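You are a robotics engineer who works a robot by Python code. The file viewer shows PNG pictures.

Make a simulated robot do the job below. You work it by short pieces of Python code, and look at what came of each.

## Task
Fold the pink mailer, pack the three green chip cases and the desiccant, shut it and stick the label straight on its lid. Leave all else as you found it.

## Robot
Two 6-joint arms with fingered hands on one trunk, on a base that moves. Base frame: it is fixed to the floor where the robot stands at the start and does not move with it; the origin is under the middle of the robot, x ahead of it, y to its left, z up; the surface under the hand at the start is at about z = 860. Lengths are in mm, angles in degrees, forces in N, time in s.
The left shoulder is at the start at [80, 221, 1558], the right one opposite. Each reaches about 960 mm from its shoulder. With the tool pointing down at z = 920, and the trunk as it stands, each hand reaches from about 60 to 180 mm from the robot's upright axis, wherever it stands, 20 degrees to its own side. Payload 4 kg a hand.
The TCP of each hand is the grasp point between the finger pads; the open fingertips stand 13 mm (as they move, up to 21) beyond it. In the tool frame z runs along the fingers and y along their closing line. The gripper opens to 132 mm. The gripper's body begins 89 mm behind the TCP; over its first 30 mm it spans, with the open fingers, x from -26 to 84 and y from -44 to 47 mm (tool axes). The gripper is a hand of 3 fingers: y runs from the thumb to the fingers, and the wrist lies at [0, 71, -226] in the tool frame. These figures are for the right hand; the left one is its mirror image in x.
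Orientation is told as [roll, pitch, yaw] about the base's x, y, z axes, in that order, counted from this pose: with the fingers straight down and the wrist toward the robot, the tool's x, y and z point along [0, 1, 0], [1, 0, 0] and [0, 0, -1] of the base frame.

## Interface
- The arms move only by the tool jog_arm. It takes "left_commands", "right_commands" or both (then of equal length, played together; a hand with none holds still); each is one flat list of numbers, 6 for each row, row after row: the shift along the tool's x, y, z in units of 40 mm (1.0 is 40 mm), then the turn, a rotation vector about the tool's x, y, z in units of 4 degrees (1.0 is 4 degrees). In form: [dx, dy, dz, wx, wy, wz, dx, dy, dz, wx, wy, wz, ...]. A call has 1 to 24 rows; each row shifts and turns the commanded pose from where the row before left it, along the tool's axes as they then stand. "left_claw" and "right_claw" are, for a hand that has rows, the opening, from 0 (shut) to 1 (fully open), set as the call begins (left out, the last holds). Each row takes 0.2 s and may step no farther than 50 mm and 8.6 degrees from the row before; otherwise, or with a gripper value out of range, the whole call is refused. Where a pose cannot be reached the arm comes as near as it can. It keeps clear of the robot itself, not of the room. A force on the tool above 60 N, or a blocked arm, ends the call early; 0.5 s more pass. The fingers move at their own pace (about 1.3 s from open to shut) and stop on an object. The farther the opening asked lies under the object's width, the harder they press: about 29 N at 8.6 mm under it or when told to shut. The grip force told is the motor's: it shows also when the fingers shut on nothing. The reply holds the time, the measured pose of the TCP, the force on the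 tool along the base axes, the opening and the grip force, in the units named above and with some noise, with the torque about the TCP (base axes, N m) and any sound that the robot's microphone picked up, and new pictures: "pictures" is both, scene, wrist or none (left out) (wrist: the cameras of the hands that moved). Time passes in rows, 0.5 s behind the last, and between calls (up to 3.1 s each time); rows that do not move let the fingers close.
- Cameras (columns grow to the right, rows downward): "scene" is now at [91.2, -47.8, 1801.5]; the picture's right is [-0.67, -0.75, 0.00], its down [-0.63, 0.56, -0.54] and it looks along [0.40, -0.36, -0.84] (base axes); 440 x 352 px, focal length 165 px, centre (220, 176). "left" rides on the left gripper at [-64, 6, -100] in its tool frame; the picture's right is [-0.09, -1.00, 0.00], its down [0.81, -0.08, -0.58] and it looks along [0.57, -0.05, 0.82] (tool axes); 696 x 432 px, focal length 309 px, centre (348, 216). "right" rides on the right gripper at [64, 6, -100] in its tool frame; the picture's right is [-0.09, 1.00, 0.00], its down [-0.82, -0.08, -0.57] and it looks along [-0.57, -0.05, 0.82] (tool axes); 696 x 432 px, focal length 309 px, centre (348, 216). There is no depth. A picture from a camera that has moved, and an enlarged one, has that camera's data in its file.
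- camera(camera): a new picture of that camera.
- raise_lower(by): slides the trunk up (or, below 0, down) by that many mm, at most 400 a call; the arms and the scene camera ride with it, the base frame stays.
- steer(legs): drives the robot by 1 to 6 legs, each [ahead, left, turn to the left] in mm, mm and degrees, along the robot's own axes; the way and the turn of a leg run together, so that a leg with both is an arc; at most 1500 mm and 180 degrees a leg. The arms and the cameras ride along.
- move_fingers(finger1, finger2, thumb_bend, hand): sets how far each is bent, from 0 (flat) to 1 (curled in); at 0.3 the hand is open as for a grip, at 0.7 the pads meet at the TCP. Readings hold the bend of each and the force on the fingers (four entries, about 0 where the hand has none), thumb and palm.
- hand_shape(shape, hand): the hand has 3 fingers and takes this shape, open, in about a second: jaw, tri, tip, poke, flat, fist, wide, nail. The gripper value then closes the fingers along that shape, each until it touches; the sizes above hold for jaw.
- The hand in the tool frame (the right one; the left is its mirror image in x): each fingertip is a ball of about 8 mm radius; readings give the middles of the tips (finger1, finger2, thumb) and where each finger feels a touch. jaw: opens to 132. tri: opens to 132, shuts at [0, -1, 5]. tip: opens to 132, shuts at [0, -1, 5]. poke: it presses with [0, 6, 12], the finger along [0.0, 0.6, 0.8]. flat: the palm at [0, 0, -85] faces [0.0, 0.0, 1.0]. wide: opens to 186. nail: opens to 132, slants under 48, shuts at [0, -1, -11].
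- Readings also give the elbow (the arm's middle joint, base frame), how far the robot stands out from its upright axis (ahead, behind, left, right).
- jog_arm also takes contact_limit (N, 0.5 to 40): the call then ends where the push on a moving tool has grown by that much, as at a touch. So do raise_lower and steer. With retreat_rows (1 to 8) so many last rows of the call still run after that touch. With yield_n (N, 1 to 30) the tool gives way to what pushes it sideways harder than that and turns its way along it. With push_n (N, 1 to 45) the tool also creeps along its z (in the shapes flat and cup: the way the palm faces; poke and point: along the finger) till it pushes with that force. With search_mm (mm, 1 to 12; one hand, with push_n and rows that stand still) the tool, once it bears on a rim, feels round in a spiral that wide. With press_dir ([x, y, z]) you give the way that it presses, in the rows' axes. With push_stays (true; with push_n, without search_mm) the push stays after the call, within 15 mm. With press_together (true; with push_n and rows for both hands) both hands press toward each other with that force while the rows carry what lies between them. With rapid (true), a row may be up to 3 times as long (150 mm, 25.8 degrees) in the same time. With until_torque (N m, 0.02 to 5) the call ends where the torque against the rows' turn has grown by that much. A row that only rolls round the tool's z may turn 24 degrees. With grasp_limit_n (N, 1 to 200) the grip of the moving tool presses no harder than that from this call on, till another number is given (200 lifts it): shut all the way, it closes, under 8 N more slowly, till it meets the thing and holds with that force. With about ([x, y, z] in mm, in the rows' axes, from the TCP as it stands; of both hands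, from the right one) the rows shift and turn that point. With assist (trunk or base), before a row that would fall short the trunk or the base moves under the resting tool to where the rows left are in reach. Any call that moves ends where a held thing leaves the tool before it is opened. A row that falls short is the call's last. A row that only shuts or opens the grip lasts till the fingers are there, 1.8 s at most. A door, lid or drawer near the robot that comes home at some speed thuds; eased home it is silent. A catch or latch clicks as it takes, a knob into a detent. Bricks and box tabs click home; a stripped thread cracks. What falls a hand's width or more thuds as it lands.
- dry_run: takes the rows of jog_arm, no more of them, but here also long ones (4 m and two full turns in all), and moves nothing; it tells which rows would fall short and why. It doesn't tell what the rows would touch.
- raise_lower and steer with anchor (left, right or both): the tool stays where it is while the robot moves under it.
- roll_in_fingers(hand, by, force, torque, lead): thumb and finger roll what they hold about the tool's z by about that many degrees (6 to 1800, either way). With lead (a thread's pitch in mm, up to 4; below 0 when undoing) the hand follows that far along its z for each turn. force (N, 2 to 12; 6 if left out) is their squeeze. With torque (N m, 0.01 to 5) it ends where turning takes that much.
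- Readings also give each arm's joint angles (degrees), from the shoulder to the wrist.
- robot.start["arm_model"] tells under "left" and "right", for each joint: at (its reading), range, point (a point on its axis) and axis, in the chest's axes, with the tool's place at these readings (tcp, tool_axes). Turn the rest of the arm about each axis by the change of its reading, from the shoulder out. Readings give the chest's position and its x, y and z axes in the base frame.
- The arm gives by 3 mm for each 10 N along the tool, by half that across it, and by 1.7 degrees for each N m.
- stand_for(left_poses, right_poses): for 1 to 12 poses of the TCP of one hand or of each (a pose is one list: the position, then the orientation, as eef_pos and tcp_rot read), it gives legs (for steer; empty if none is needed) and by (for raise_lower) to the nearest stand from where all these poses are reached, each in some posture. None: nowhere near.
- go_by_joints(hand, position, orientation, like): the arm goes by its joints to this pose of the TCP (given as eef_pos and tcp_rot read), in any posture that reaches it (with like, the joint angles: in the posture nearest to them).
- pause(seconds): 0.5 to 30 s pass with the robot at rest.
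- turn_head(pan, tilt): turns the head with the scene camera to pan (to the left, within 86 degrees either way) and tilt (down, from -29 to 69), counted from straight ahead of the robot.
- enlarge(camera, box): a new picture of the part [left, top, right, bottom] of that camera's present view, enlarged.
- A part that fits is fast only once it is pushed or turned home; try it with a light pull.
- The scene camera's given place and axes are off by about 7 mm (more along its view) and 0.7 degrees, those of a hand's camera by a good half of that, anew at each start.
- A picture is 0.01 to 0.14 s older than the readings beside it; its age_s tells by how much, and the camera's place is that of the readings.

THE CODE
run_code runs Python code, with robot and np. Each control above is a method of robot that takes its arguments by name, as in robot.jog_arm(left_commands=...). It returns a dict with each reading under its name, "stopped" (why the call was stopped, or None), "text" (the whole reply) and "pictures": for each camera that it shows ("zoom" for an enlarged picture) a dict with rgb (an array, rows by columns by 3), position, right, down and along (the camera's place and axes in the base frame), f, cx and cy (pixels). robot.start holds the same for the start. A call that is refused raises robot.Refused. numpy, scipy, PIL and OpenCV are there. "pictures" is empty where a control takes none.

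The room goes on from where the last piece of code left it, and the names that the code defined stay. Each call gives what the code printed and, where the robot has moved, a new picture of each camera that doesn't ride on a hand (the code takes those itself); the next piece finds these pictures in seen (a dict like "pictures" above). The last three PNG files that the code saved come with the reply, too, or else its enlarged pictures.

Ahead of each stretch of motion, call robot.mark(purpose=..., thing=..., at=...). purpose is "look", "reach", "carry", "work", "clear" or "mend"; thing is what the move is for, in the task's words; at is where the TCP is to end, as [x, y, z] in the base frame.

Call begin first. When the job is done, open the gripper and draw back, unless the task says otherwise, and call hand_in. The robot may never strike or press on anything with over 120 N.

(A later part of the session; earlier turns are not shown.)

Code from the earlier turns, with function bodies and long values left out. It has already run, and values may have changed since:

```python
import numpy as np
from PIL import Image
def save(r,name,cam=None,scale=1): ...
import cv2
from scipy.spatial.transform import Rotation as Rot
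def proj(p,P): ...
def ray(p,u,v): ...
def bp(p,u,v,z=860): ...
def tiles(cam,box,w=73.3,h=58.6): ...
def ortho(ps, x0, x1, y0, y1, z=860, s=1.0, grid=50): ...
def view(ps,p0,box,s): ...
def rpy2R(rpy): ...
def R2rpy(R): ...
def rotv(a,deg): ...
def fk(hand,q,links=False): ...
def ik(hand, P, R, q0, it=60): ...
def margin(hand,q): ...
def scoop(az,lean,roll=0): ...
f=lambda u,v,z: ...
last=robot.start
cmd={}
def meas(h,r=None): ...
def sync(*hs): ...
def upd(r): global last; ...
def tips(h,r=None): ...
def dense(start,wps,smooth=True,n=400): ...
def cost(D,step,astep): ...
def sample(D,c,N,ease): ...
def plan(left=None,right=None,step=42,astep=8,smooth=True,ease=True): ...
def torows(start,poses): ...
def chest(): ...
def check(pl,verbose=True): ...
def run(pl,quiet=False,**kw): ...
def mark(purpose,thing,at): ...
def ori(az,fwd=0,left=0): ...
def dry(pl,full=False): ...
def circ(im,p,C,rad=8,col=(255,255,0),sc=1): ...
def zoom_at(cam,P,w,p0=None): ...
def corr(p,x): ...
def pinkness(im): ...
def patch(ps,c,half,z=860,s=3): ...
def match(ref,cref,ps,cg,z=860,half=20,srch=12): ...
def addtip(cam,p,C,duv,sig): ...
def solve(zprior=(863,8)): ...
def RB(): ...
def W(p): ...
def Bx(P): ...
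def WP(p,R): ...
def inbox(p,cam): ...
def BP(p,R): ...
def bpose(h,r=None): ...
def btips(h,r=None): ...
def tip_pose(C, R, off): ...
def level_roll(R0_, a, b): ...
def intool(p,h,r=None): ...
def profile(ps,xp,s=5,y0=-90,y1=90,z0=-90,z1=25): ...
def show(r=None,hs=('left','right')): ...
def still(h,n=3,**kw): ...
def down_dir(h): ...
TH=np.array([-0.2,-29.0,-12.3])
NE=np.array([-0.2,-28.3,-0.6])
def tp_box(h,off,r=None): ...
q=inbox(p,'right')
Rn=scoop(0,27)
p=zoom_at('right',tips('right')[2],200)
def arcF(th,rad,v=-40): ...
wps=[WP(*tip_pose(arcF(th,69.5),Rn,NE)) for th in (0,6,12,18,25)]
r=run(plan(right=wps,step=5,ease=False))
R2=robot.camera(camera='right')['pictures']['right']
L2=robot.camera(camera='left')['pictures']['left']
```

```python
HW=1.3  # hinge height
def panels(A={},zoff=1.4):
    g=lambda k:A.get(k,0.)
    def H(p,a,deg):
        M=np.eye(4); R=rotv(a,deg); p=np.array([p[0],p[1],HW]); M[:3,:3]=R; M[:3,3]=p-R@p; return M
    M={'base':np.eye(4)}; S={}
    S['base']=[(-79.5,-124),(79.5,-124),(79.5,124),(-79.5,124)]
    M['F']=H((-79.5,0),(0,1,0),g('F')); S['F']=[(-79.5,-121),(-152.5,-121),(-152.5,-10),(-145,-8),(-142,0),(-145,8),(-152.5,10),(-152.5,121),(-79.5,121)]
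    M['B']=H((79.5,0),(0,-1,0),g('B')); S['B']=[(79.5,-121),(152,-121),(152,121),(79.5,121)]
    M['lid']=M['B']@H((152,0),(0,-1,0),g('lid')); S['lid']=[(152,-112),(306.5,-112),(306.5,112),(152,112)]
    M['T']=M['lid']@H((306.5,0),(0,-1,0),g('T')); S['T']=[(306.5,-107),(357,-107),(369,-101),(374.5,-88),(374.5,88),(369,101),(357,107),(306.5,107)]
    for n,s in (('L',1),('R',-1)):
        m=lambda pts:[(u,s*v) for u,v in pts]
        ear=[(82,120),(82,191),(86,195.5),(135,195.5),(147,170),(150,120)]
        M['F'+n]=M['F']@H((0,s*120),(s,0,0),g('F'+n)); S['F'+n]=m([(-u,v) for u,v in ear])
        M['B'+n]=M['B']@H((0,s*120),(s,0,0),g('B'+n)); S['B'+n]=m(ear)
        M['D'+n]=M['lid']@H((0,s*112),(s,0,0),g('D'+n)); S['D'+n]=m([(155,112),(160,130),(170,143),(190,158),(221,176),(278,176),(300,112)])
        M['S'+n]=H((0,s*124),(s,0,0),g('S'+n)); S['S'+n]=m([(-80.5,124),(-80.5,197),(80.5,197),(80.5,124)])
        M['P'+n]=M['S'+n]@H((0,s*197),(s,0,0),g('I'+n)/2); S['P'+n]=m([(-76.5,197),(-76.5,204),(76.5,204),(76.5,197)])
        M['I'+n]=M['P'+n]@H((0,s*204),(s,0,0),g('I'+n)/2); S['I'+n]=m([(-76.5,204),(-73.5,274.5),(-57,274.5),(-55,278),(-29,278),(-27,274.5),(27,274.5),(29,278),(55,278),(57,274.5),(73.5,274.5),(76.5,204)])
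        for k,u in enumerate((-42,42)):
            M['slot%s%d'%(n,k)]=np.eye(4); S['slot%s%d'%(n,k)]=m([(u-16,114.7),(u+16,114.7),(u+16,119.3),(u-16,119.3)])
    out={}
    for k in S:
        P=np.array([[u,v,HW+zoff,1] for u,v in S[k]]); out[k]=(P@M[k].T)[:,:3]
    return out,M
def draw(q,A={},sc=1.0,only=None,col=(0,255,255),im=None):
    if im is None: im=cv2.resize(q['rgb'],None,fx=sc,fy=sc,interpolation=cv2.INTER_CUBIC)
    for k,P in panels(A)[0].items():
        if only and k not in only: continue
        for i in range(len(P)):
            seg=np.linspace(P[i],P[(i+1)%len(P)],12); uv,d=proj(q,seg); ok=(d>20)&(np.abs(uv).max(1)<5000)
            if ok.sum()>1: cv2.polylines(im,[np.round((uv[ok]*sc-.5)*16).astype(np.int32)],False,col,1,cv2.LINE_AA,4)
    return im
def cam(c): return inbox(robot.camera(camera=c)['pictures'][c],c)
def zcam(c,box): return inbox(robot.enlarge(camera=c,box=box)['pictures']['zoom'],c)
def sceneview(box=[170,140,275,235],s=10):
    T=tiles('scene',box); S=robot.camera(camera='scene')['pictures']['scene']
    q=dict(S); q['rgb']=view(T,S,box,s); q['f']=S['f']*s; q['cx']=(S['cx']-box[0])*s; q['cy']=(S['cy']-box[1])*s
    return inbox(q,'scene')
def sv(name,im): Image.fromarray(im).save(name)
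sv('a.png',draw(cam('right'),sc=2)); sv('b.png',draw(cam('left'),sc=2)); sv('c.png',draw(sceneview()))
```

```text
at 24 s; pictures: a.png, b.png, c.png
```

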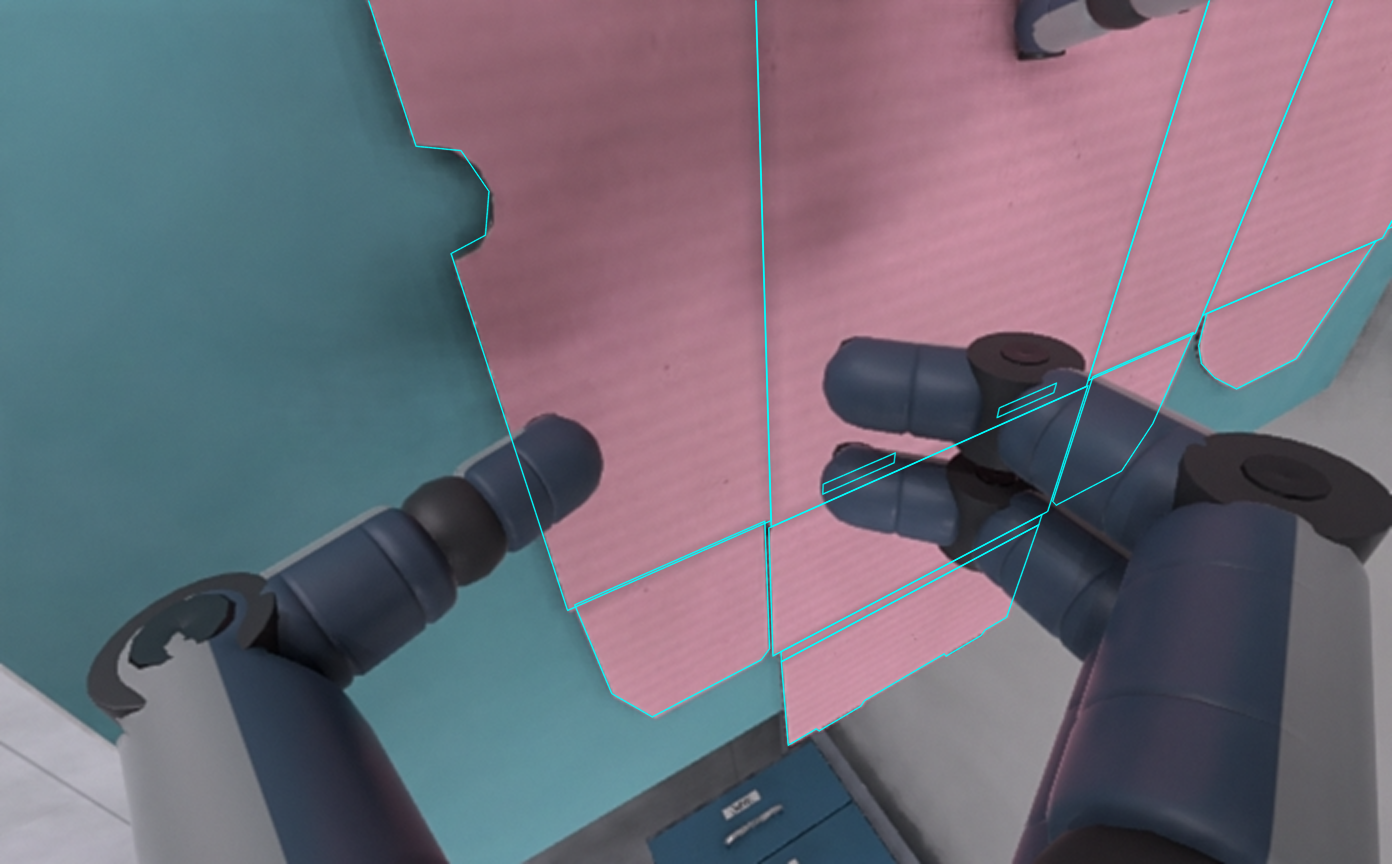

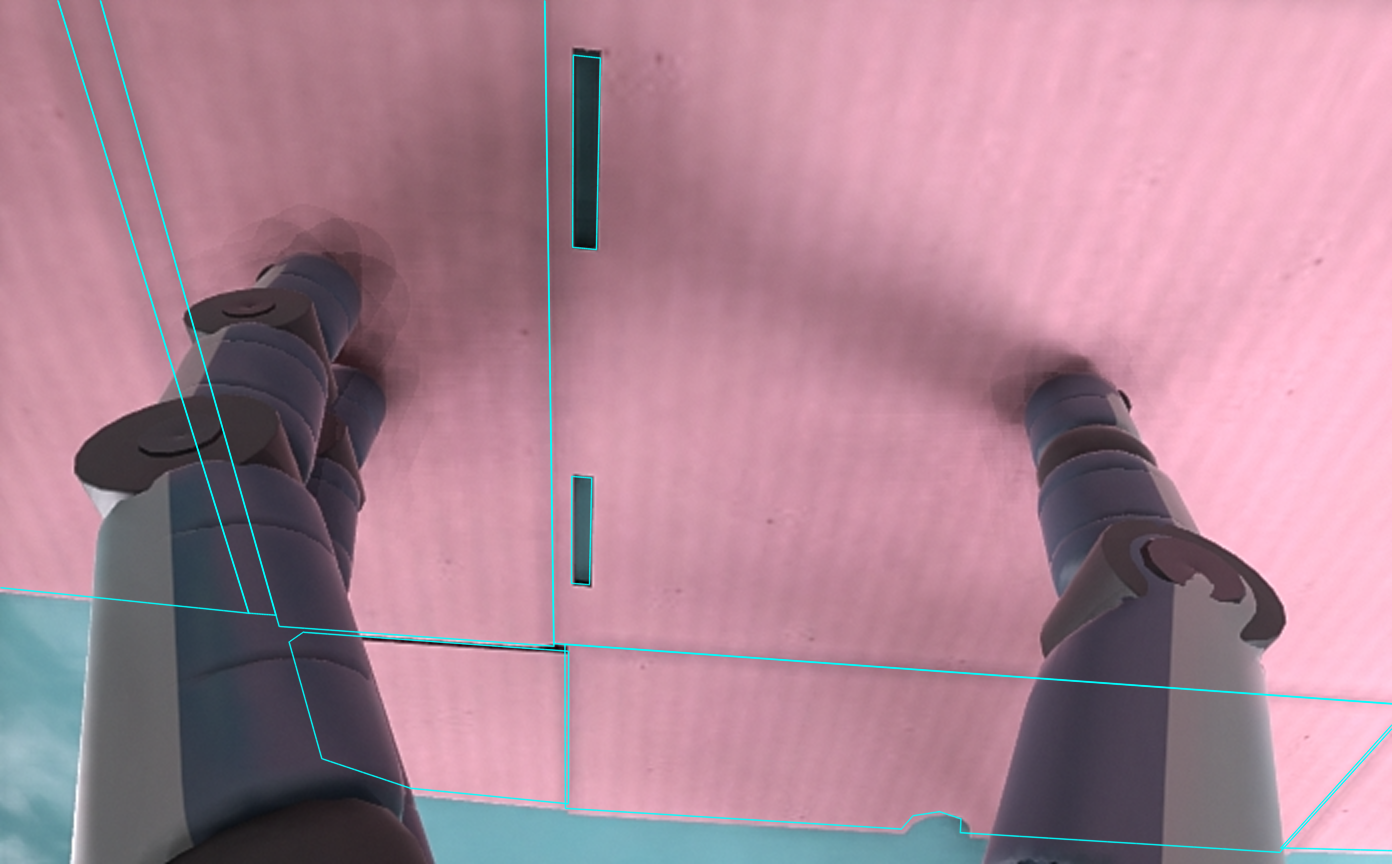

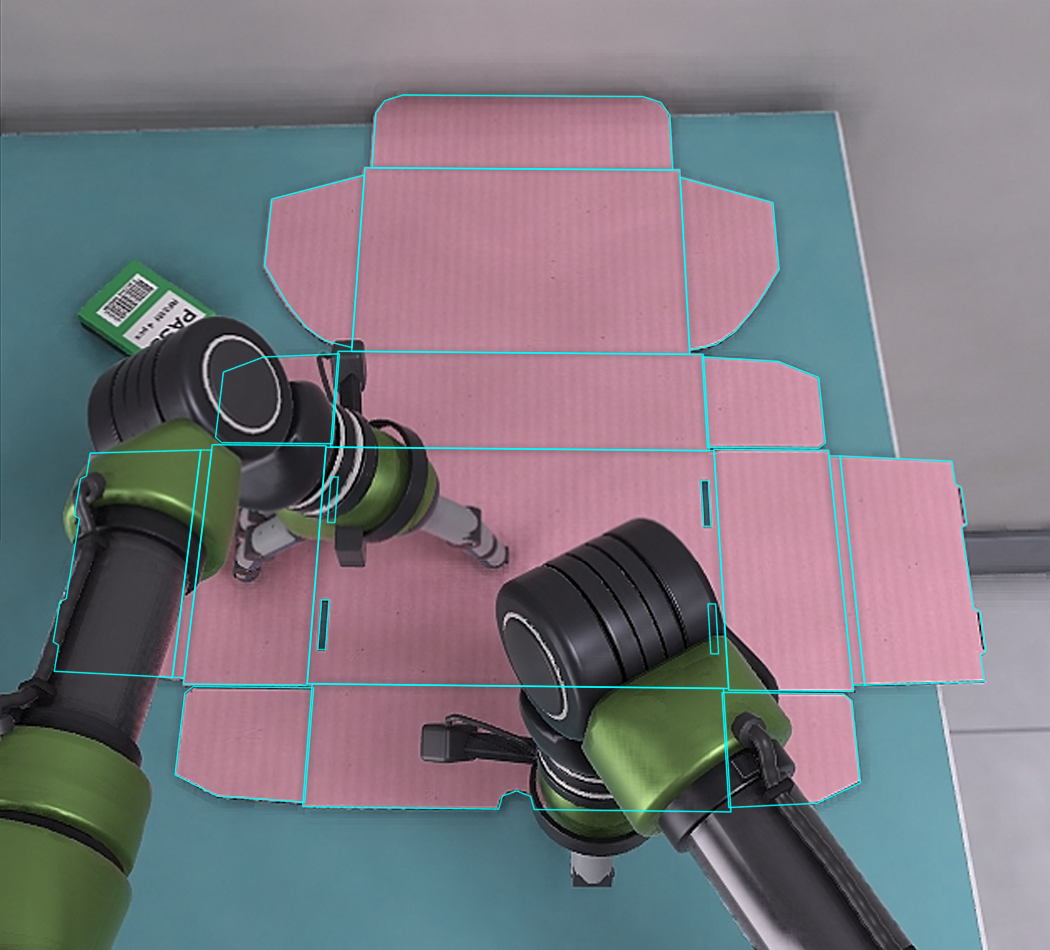

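```python
def corr_err(h):
    # in free air: take up the offset between measured and commanded pose
    cmd[h]=meas(h)
corr_err('right')
Rn=scoop(40,27)
mark('mend','pink mailer',W(tip_pose((-151,-40,-0.8),Rn,NE)[0]))
r=run(plan(right=[WP(*tip_pose((-160,-40,18),scoop(25,27),NE)),WP(*tip_pose((-163,-40,3),Rn,NE))],step=14))
print('nail',tp_box('right',NE))
e=tp_box('right',NE)-np.array([-163,-40,3.])
mark('work','pink mailer',W(tip_pose((-151,-40,5),Rn,NE)[0]))
r=run(plan(right=[WP(*tip_pose(np.array(p)-e,Rn,NE)) for p in ((-160,-40,-0.8),(-151,-40,-0.8),(-151,-40,-0.8))],step=3,ease=False,smooth=False))
print('nail',tp_box('right',NE),r['right_fingertips'])
q=zcam('right',[170,130,400,330]); sv('a.png',draw(q,sc=1.5))
r=run(plan(right=[WP(*tip_pose(np.array((-150.5,-40,5))-e,Rn,NE))],step=2,ease=False))
print('nail',tp_box('right',NE),r['right_fingertips'])
q=zcam('right',[170,130,400,330]); sv('b.png',draw(q,sc=1.5))
sv('c.png',draw(cam('left'),sc=2))
```

```text
t 26.2 ["right joints allow a turn about the tool's z of: [180.0, -160.0]"]
right box [-144.4   -24.03   13.6 ] err [-0.8  -0.56 -1.71] aerr 0.2 F [ 0.05  0.41 -0.3 ] w 40.1 ff [0.0, 0.1, 0.1, 0.0, 0.1, 0.0] touch None
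   tips [[-137.0, -1.8, 36.6], [-121.7, -20.2, 35.4], [-168.3, -44.3, 11.6]]
nail [-163.86  -40.53    1.33]
t 27.7 ["right joints allow a turn about the tool's z of: [180.0, -160.0]"]
right box [-133.02  -23.14   12.5 ] err [-2.28 -0.2  -0.68] aerr 0.5 F [-3.43  0.76  1.6 ] w 40.7 ff [0.0, 0.0, 0.1, 0.0, 6.3, 0.0] touch [None, None, [-2.6, -29.5, -2.9]]
   tips [[-125.4, -0.9, 35.5], [-110.2, -19.4, 34.2], [-157.9, -43.7, 10.1]]
nail [-152.6   -39.57    0.32] [[12.3, 28.2, -11.5], [-11.6, 27.6, -10.4], [0.0, -29.9, -12.3]]
t 28.8 ["right joints allow a turn about the tool's z of: [180.0, -160.0]"]
right box [-132.54  -22.98   16.7 ] err [-2.3  -0.04 -2.28] aerr 0.5 F [-2.09  0.53 -1.1 ] w 39.4 ff [0.0, 0.1, 0.0, 0.0, 4.8, 0.0] touch [None, None, [-5.3, -28.8, -2.7]]
   tips [[-124.9, -0.8, 39.7], [-109.7, -19.2, 38.4], [-156.0, -42.5, 14.0]]
nail [-152.11  -39.4     4.52] [[12.3, 28.2, -11.5], [-11.6, 27.6, -10.4], [-0.1, -28.5, -11.3]]
at 29 s; pictures: scene, a.png, b.png, c.png
```

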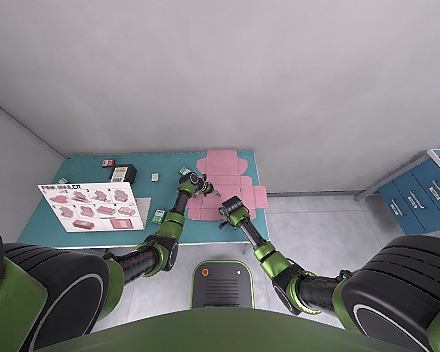

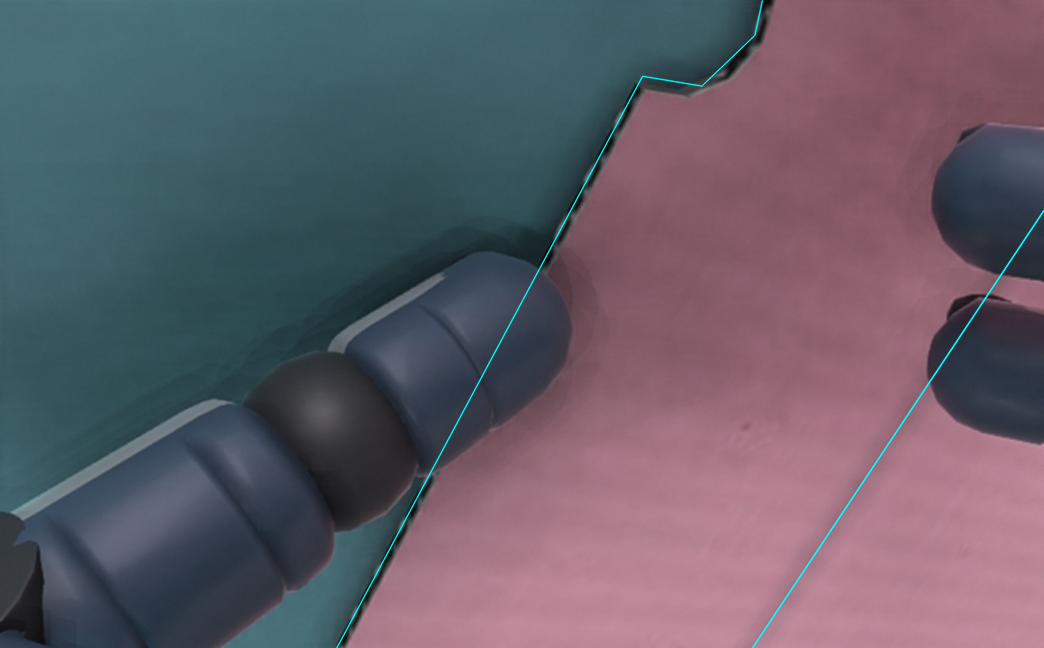

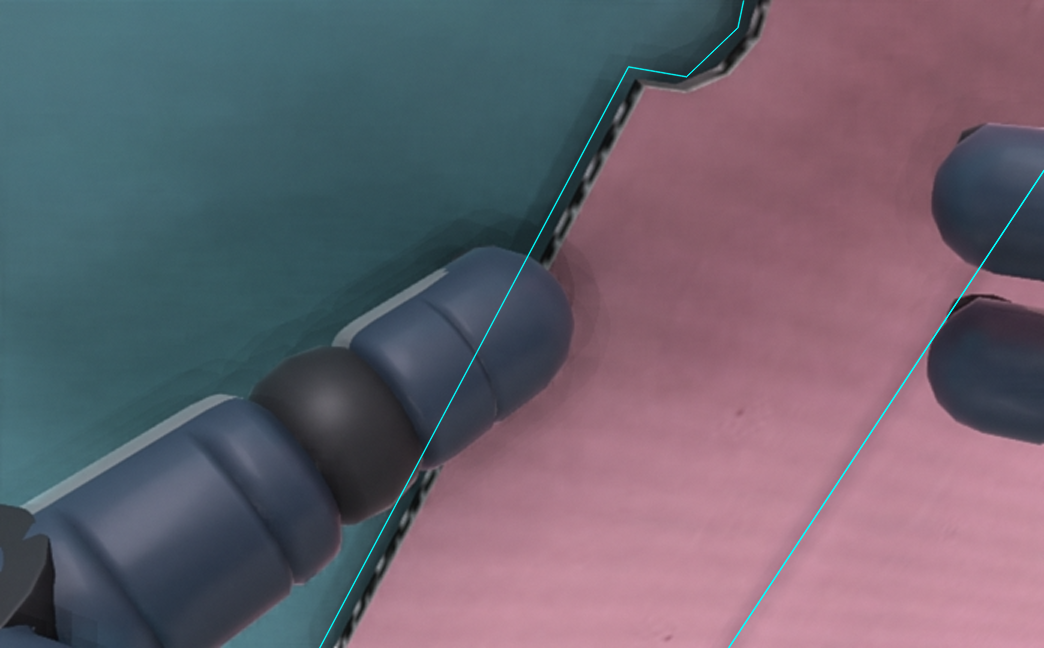

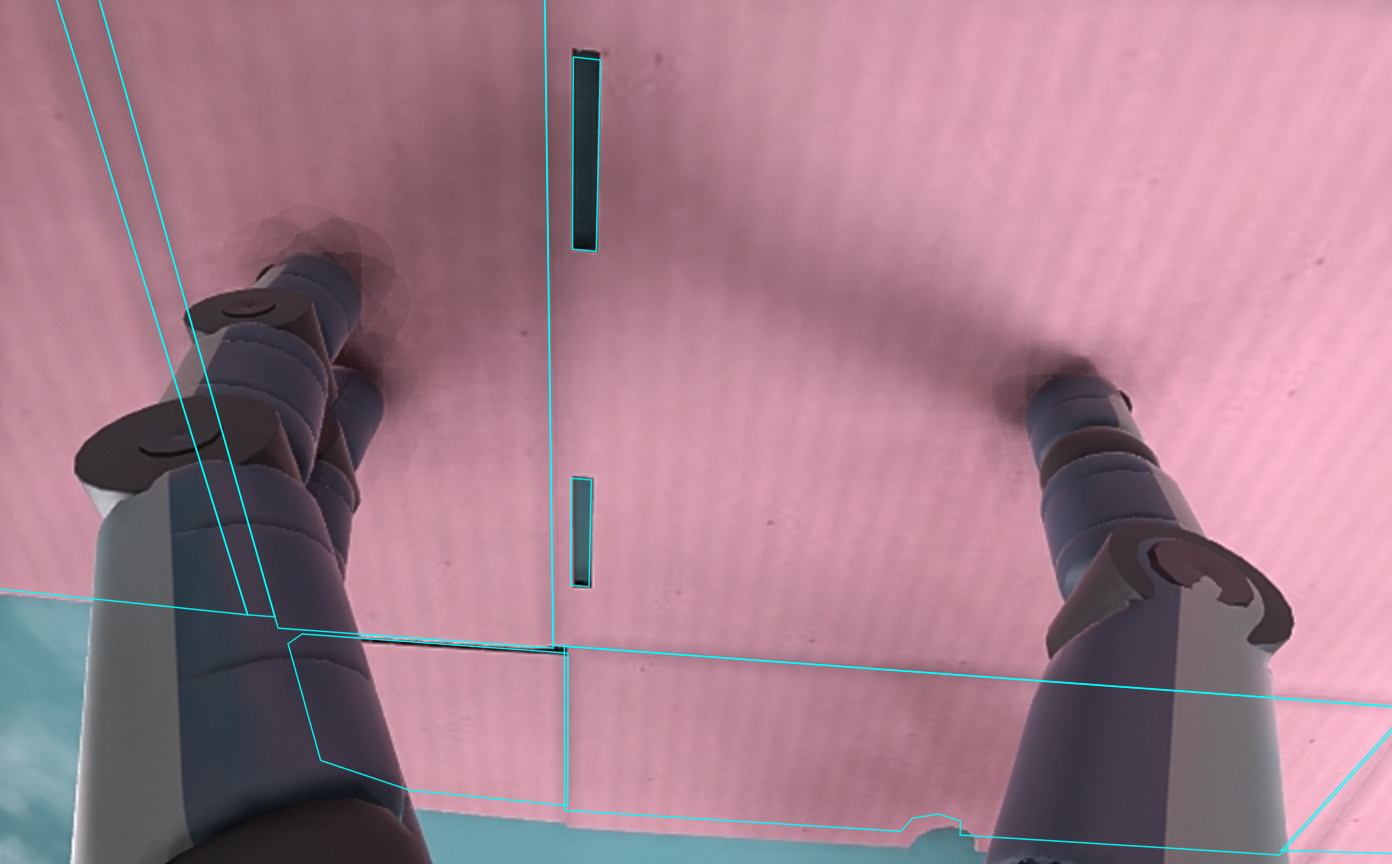

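```python
wps=[WP(*tip_pose(arcF(th,rad)-e*[1,1,0],scoop(40,le),NE)) for th,rad,le in ((8,70.5,28),(16,70.3,30),(25,70,32),(35,70,33),(45,70,34),(55,70,35))]
pl=plan(right=wps,step=7,ease=False); check(pl)
mark('work','pink mailer',wps[-1][0])
r=run(pl); r=upd(robot.pause(seconds=0.5)); show()
print('nail',tp_box('right',NE),r['right_fingertips'])
sv('a.png',draw(cam('right'),{'F':55},sc=2)); sv('b.png',draw(sceneview(),{'F':55}))
```

```text
right 10 margins [17, 18, 18, 18, 18, 18, 17, 17, 17, 17] end q [-27.27  -5.99   0.    98.6   -1.05 -97.63 -12.24]
t 31.6 ["right joints allow a turn about the tool's z of: [190.0, -150.0]"]
right box [-104.48  -25.46   71.5 ] err [-3.58 -1.26 -3.08] aerr 0.5 F [-3.88 -1.21 -2.4 ] w 39.7 ff [0.1, 0.0, 0.0, 0.0, 5.8, 0.0] touch [None, None, [-5.4, -27.6, -3.3]]
   tips [[-99.5, -5.5, 97.1], [-84.1, -23.7, 95.7], [-127.7, -44.7, 66.3]]
t 32.1 []
left box [ 2.54 90.9  14.3 ] err [ 2.24 -0.92 -1.2 ] aerr 0.3 F [ 0.44 -0.21  7.04] w 131.4 ff [0.0, 1.8, 0.0, 0.1, 4.6, 0.1] touch [None, [12.9, 76.1, 10.9], [0.6, -75.9, 11.3]]
   tips [[14.3, 165.4, 12.0], [-9.8, 165.1, 8.4], [3.9, 15.7, 9.5]]
right box [-104.27  -25.54   72.  ] err [-3.37 -1.34 -2.58] aerr 0.5 F [-5.15 -1.03  0.  ] w 39.2 ff [0.1, 0.1, 0.1, 0.0, 7.1, 0.0] touch [None, None, [-4.7, -27.7, -2.8]]
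   tips [[-99.3, -5.5, 97.5], [-83.9, -23.8, 96.2], [-127.8, -44.9, 65.9]]
nail [-122.34  -40.77   56.42] [[12.3, 28.2, -11.5], [-11.6, 27.6, -10.4], [0.2, -28.5, -12.3]]
at 32 s; pictures: scene, a.png, b.png
```

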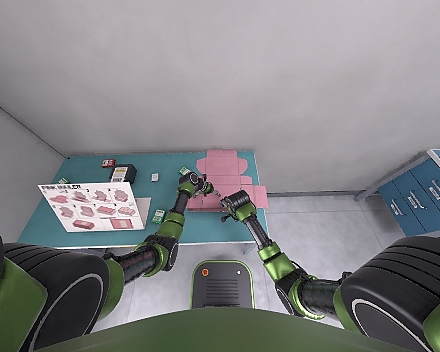

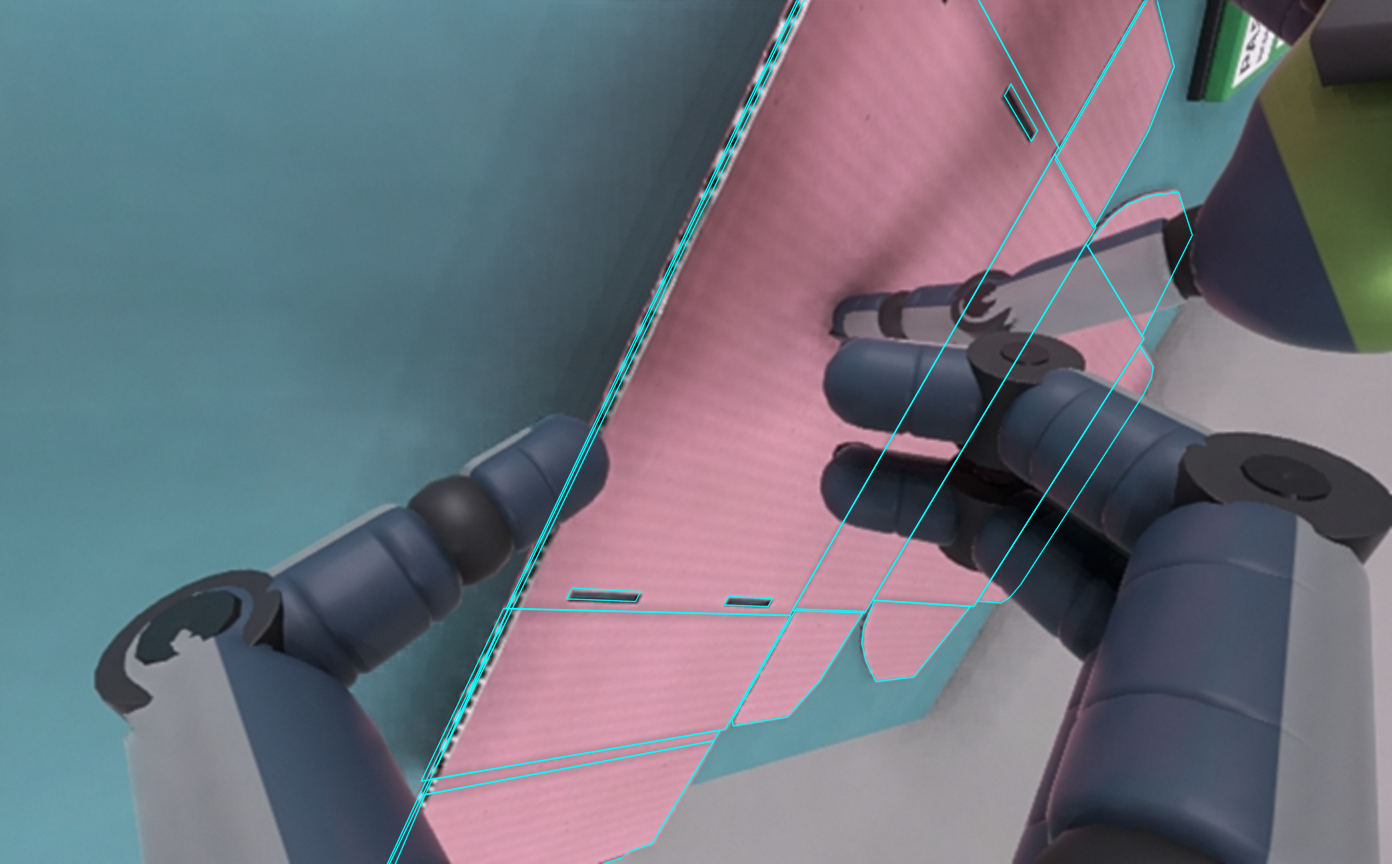

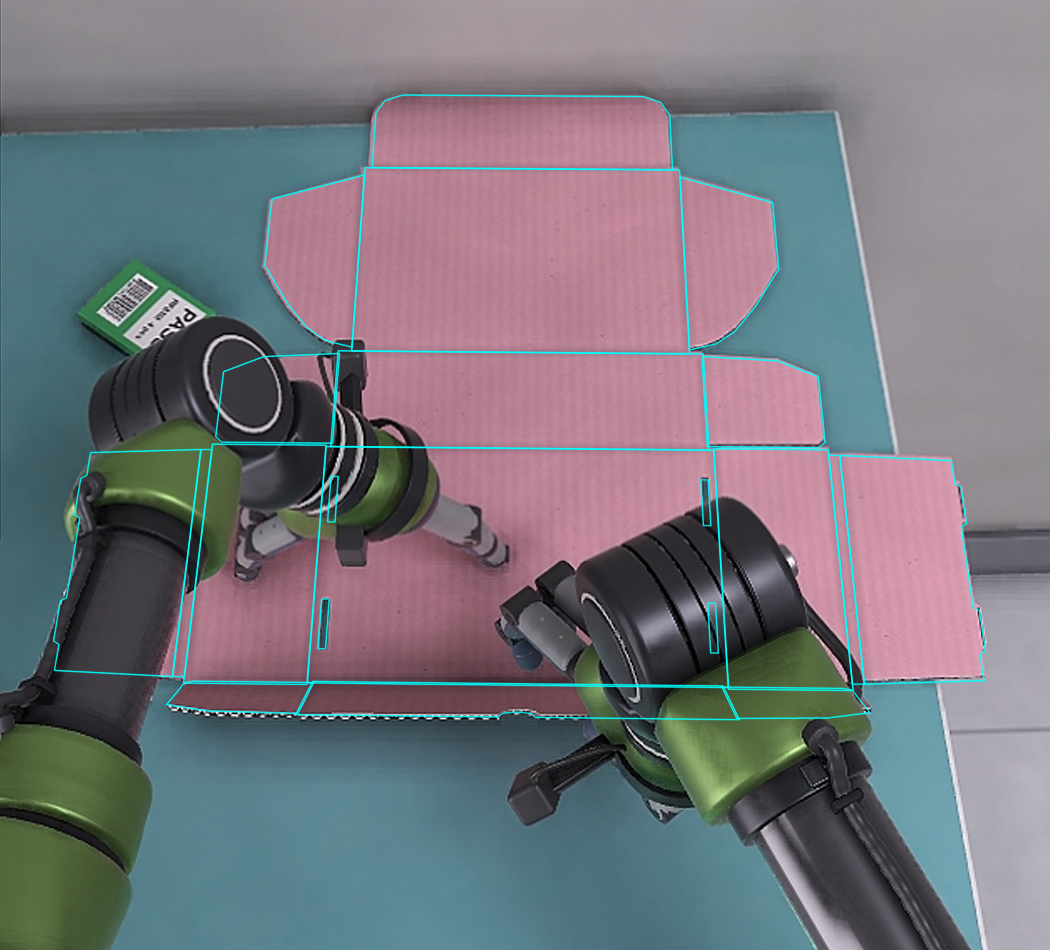

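```python
Rn=scoop(40,35)
wps=[WP(*tip_pose(arcF(th,rad)-e*[1,1,0],Rn,NE)) for th,rad in ((65,69.7),(78,69.3),(90,69),(102,68.5),(113,68),(123,68))]
pl=plan(right=wps,step=10,ease=False); check(pl)
mark('work','pink mailer',wps[-1][0])
r=run(pl); 
n=tp_box('right',NE); print('nail',n,np.degrees(np.arctan2(n[2]-1.5,-(n[0]+79.5))))
qa=sceneview(); sv('a.png',draw(qa,{'F':120}))
wps=[WP(*tip_pose(arcF(th,rad)-e*[1,1,0],Rn,NE)) for th,rad in ((110,70),(95,72),(78,72))]
r=run(plan(right=wps,step=12,ease=False))
n=tp_box('right',NE); print('nail',n,np.degrees(np.arctan2(n[2]-1.5,-(n[0]+79.5))))
qb=sceneview(); sv('b.png',draw(qb,{'F':90})); sv('c.png',draw(cam('right'),{'F':90},sc=2))
```

```text
right 9 margins [16, 16, 15, 15, 15, 16, 16, 17, 18] end q [-22.06   4.63   0.    86.79  -1.5  -96.35 -17.46]
t 34.6 ["right joints allow a turn about the tool's z of: [190.0, -140.0]"]
right box [-25.11 -23.96  73.1 ] err [-1.4   0.24 -1.17] aerr 0.3 F [-2.28 -0.3   1.6 ] w 39.5 ff [0.0, 0.0, 0.1, 0.0, 3.0, 0.0] touch [None, None, [-5.1, -27.8, -2.2]]
   tips [[-20.2, -3.9, 98.7], [-4.8, -22.2, 97.4], [-48.6, -43.3, 66.9]]
nail [-43.11 -39.19  57.44] 123.04641144677831
t 36.1 ["right joints allow a turn about the tool's z of: [190.0, -150.0]"]
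right box [-76.82 -24.16  84.9 ] err [-1.1   0.04 -2.77] aerr 0.2 F [-1.2  -0.06  0.1 ] w 40.9 ff [0.0, 0.0, 0.1, 0.0, 0.9, 0.1] touch [None, None, [-4.6, -28.7, -2.5]]
   tips [[-72.0, -4.1, 110.5], [-56.6, -22.4, 109.2], [-100.6, -43.9, 78.0]]
nail [-94.77 -39.41  69.2 ] 77.29021999442412
at 36 s; pictures: scene, a.png, b.png, c.png
```

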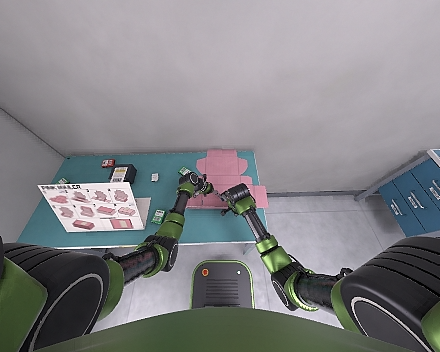

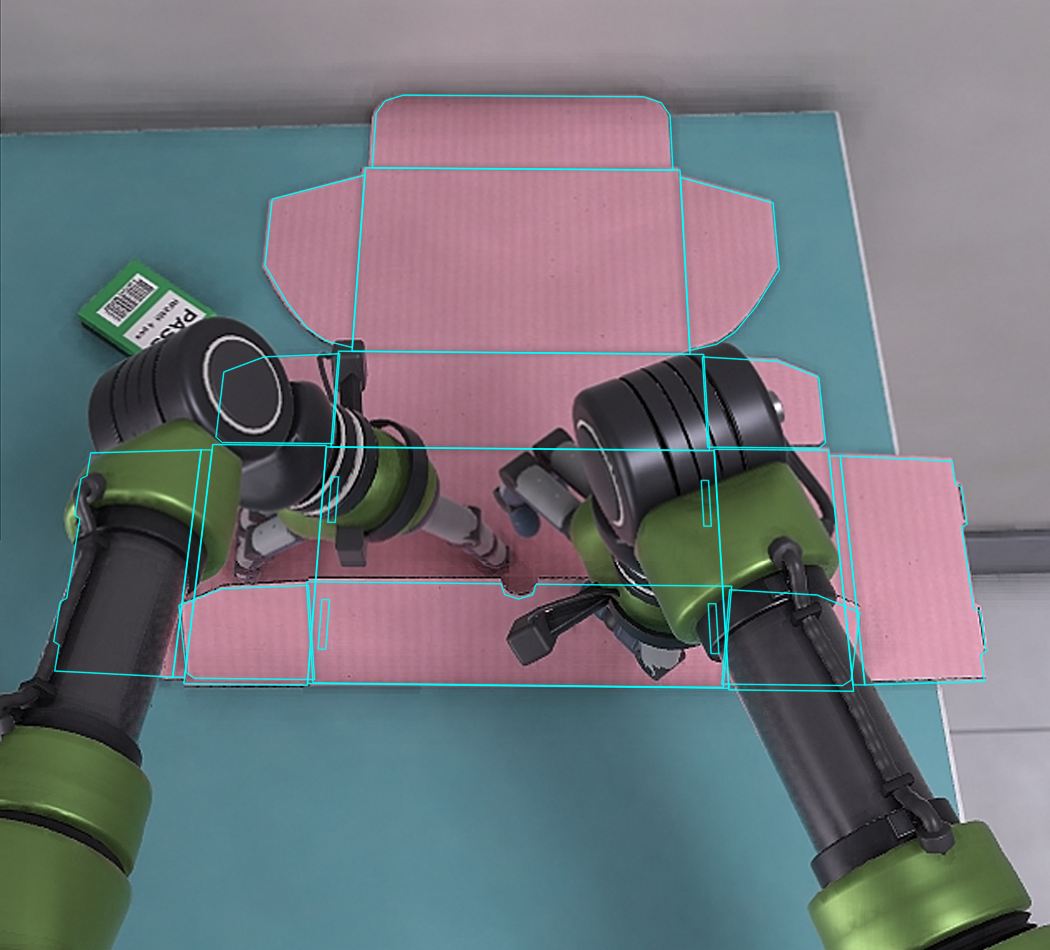

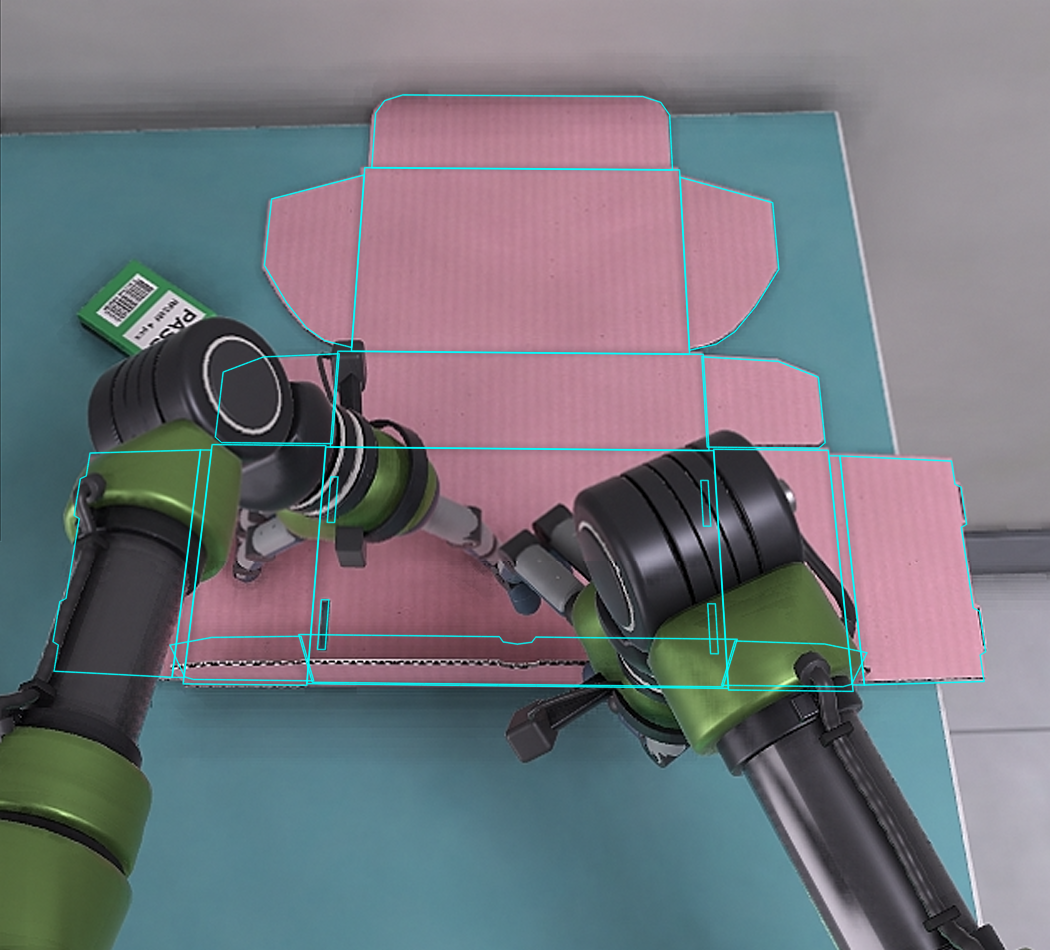

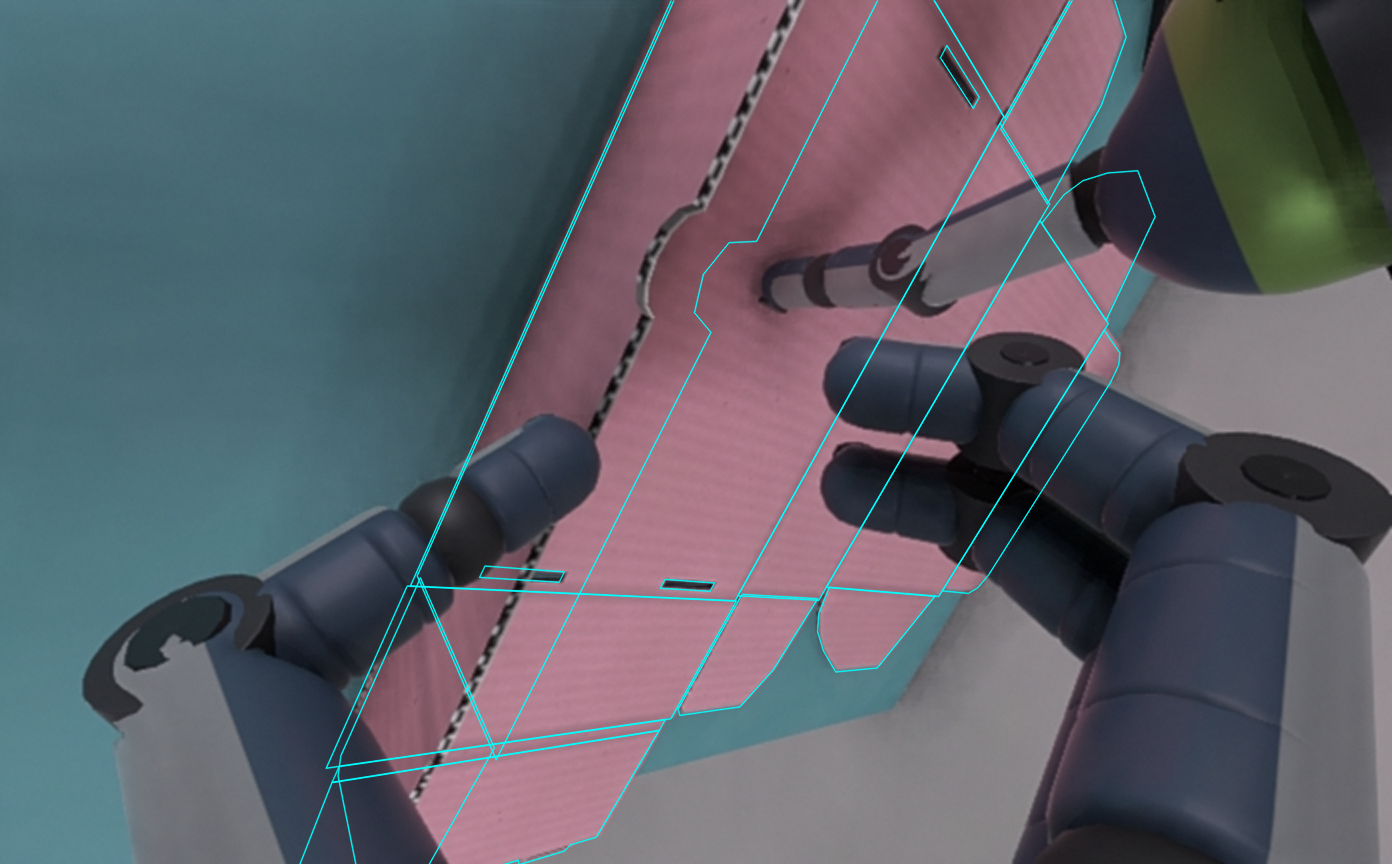

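```python
def angF(n): return np.degrees(np.arctan2(n[2]-1.5,-(n[0]+79.5)))
wps=[WP(*tip_pose(arcF(th,rad)-e*[1,1,0],Rn,NE)) for th,rad in ((90,70),(105,69),(120,68),(133,65),(145,63),(157,63))]
pl=plan(right=wps,step=12,ease=False); check(pl)
mark('work','pink mailer',wps[-1][0])
r=run(pl); n=tp_box('right',NE); print('nail',n,angF(n))
r=upd(robot.pause(seconds=1)); show()
qa=sceneview(); sv('a.png',draw(qa,{'F':155}))
wps=[WP(*tip_pose(arcF(th,rad)-e*[1,1,0],Rn,NE)) for th,rad in ((140,64),(120,68),(100,71),(80,71),(62,70))]
r=run(plan(right=wps,step=16,ease=False)); n=tp_box('right',NE); print('nail',n,angF(n))
qb=sceneview(); sv('b.png',draw(qb,{'F':85})); sv('c.png',draw(cam('right'),{'F':85},sc=2))
```

```text
right 8 margins [15, 15, 16, 17, 19, 21, 22, 25] end q [-21.19   8.43   0.    76.67  -1.58 -89.97 -18.16]
t 38.3 ["right joints allow a turn about the tool's z of: [200.0, -140.0]"]
right box [-10.11 -24.52  49.9 ] err [-7.35 -0.32  8.04] aerr 0.8 F [-15.45   0.9   19.7 ] w 39.0 ff [0.0, 0.0, 0.0, 0.1, 29.3, 0.0] touch [None, None, [-5.1, -22.6, -5.9]]
   tips [[-5.1, -4.3, 75.3], [10.2, -22.7, 74.2], [-32.0, -42.5, 49.2]]
nail [-28.2  -39.77  34.37] 147.35359564641396
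t 39.3 []
left box [ 0.44 90.72 14.9 ] err [ 0.14 -1.09 -0.6 ] aerr 0.6 F [ 2.18 -0.71  5.66] w 130.5 ff [0.1, 3.0, 0.0, 0.0, 3.7, 0.0] touch [None, [14.1, 77.1, 10.8], [0.8, -74.4, 11.3]]
   tips [[12.6, 165.2, 12.8], [-11.5, 165.0, 9.0], [1.3, 16.1, 9.6]]
right box [ -9.02 -24.37  53.  ] err [-6.26 -0.18 11.14] aerr 0.8 F [-14.74   1.99  25.75] w 38.6 ff [0.0, 0.0, 0.1, 0.0, 37.8, 0.0] touch [None, None, [-4.7, -26.4, -2.7]]
   tips [[-4.0, -4.1, 78.4], [11.3, -22.5, 77.2], [-31.8, -43.2, 49.6]]
t 41.6 ["right joints allow a turn about the tool's z of: [190.0, -150.0]"]
right box [-95.16 -23.44  79.6 ] err [-1.56  0.76  0.55] aerr 0.3 F [-0.5  -0.77  0.5 ] w 40.0 ff [0.0, 0.0, 0.1, 0.0, 0.1, 0.0] touch None
   tips [[-90.5, -3.4, 105.2], [-75.1, -21.7, 104.0], [-118.8, -43.5, 72.9]]
nail [-113.03  -38.66   63.78] 61.701715617011224
at 42 s; pictures: scene, a.png, b.png, c.png
```

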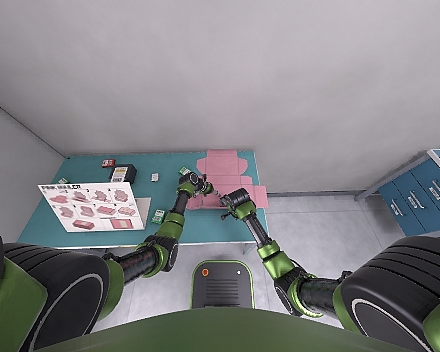

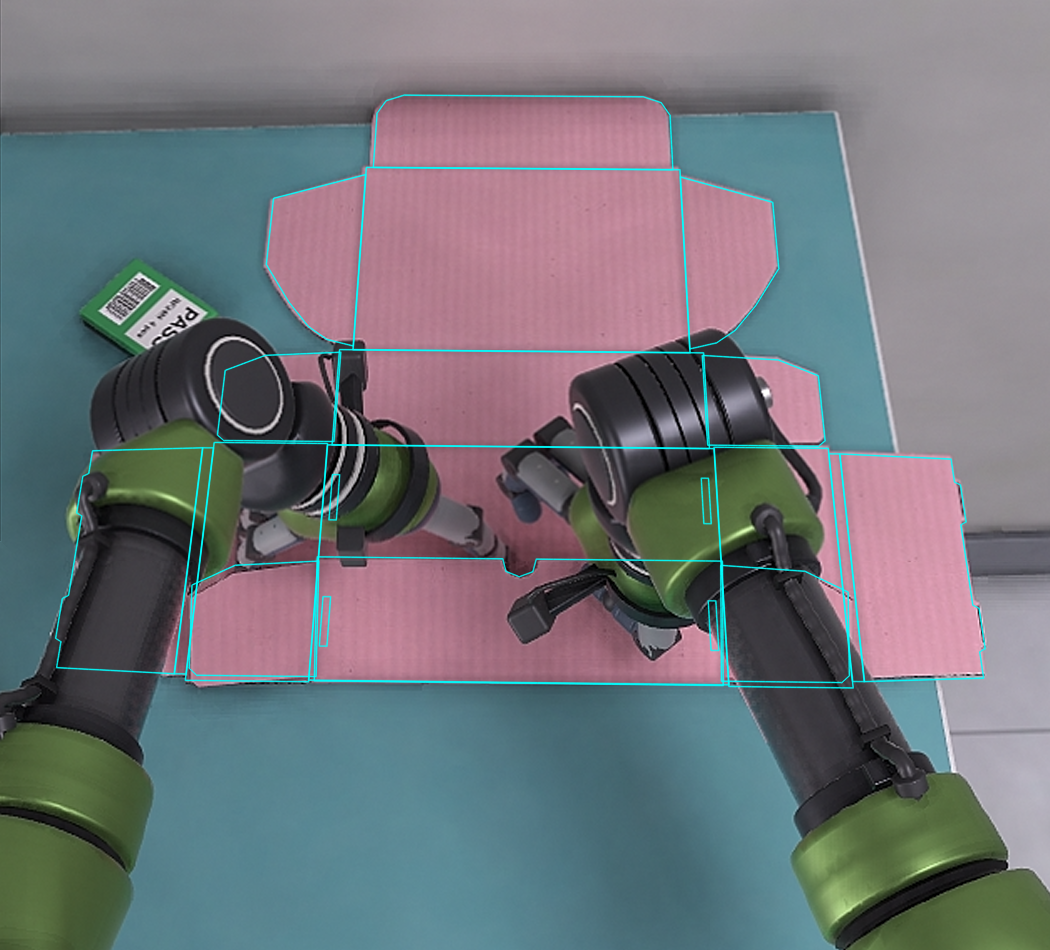

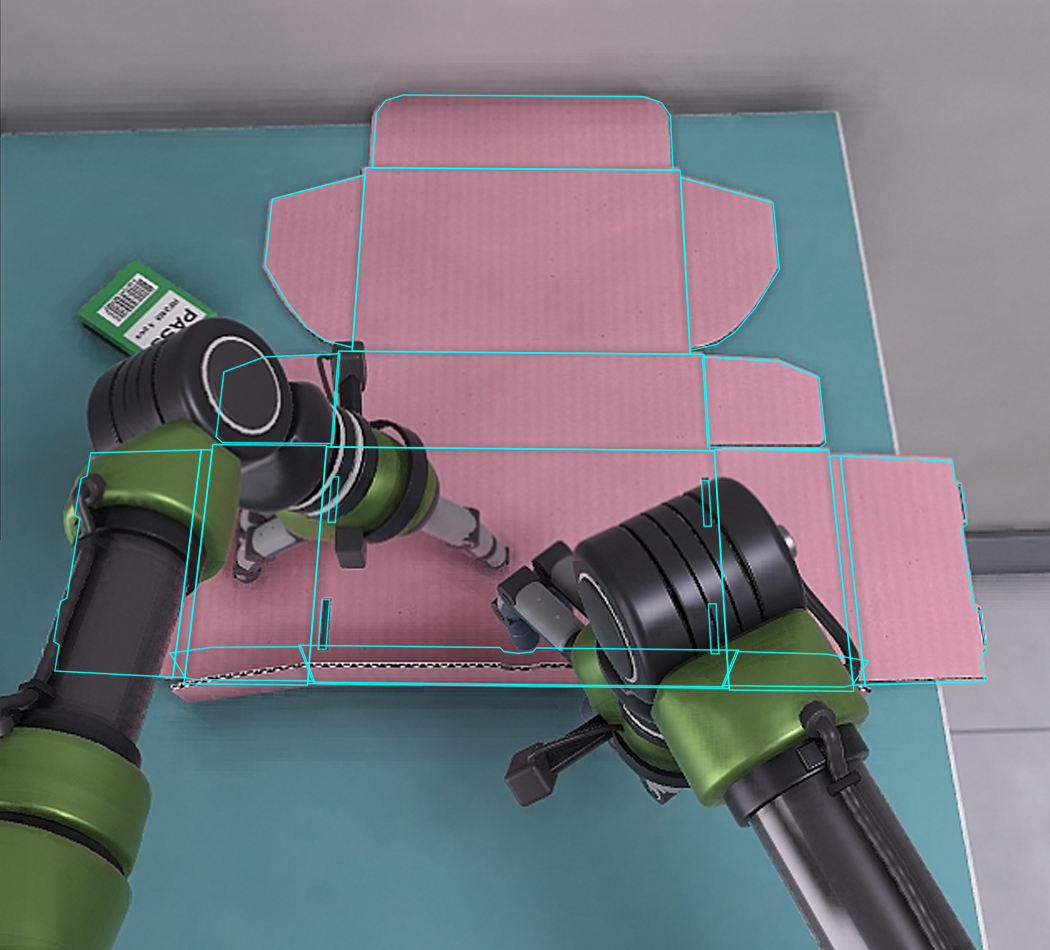

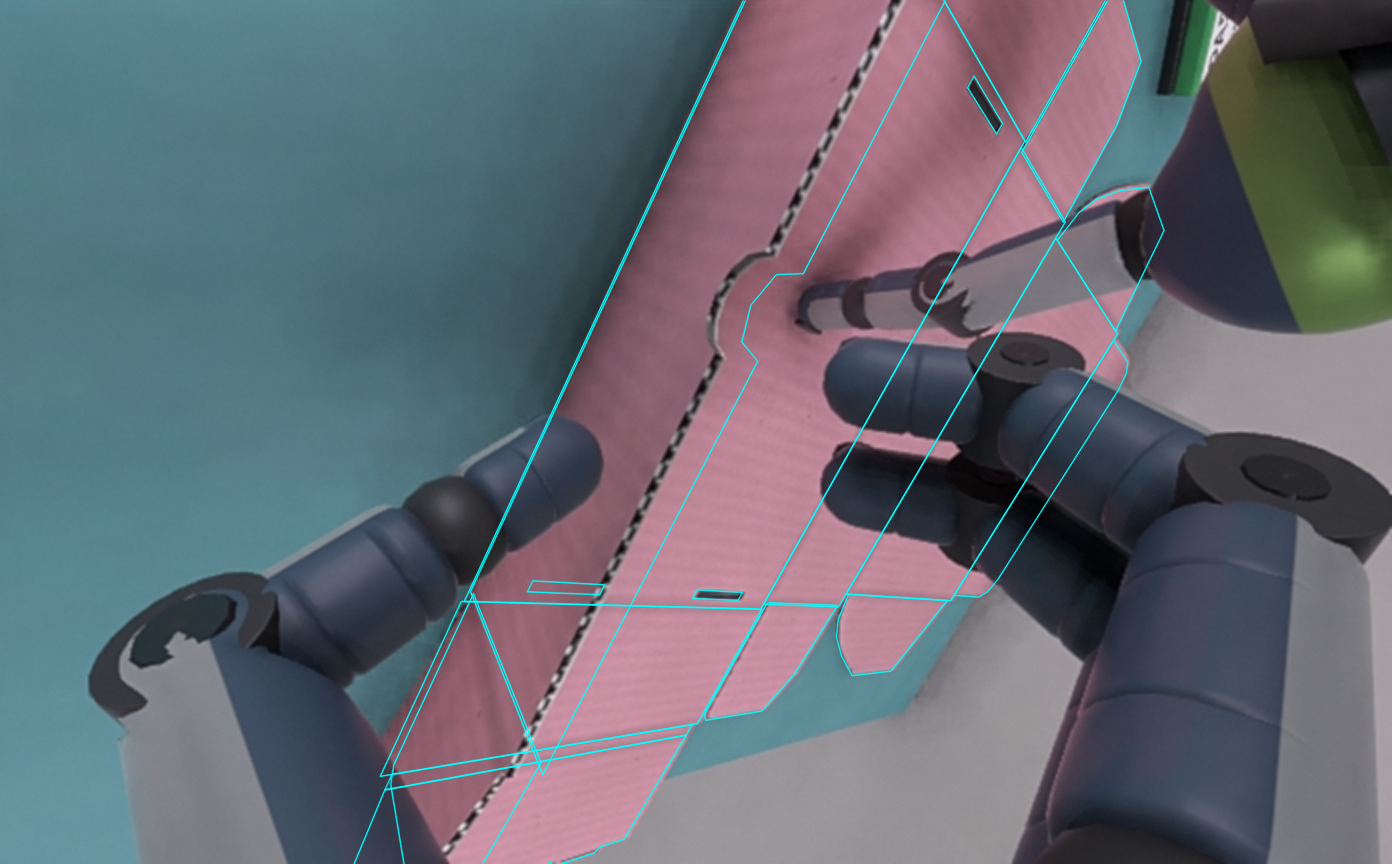

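```python
from matplotlib.path import Path as MPath
```

```text
Traceback (most recent call last):
  File "code31", line 2, in <module>
    from matplotlib.path import Path as MPath
ModuleNotFoundError: No module named 'matplotlib'
at 42 s; pictures: none, as the robot has not moved
```

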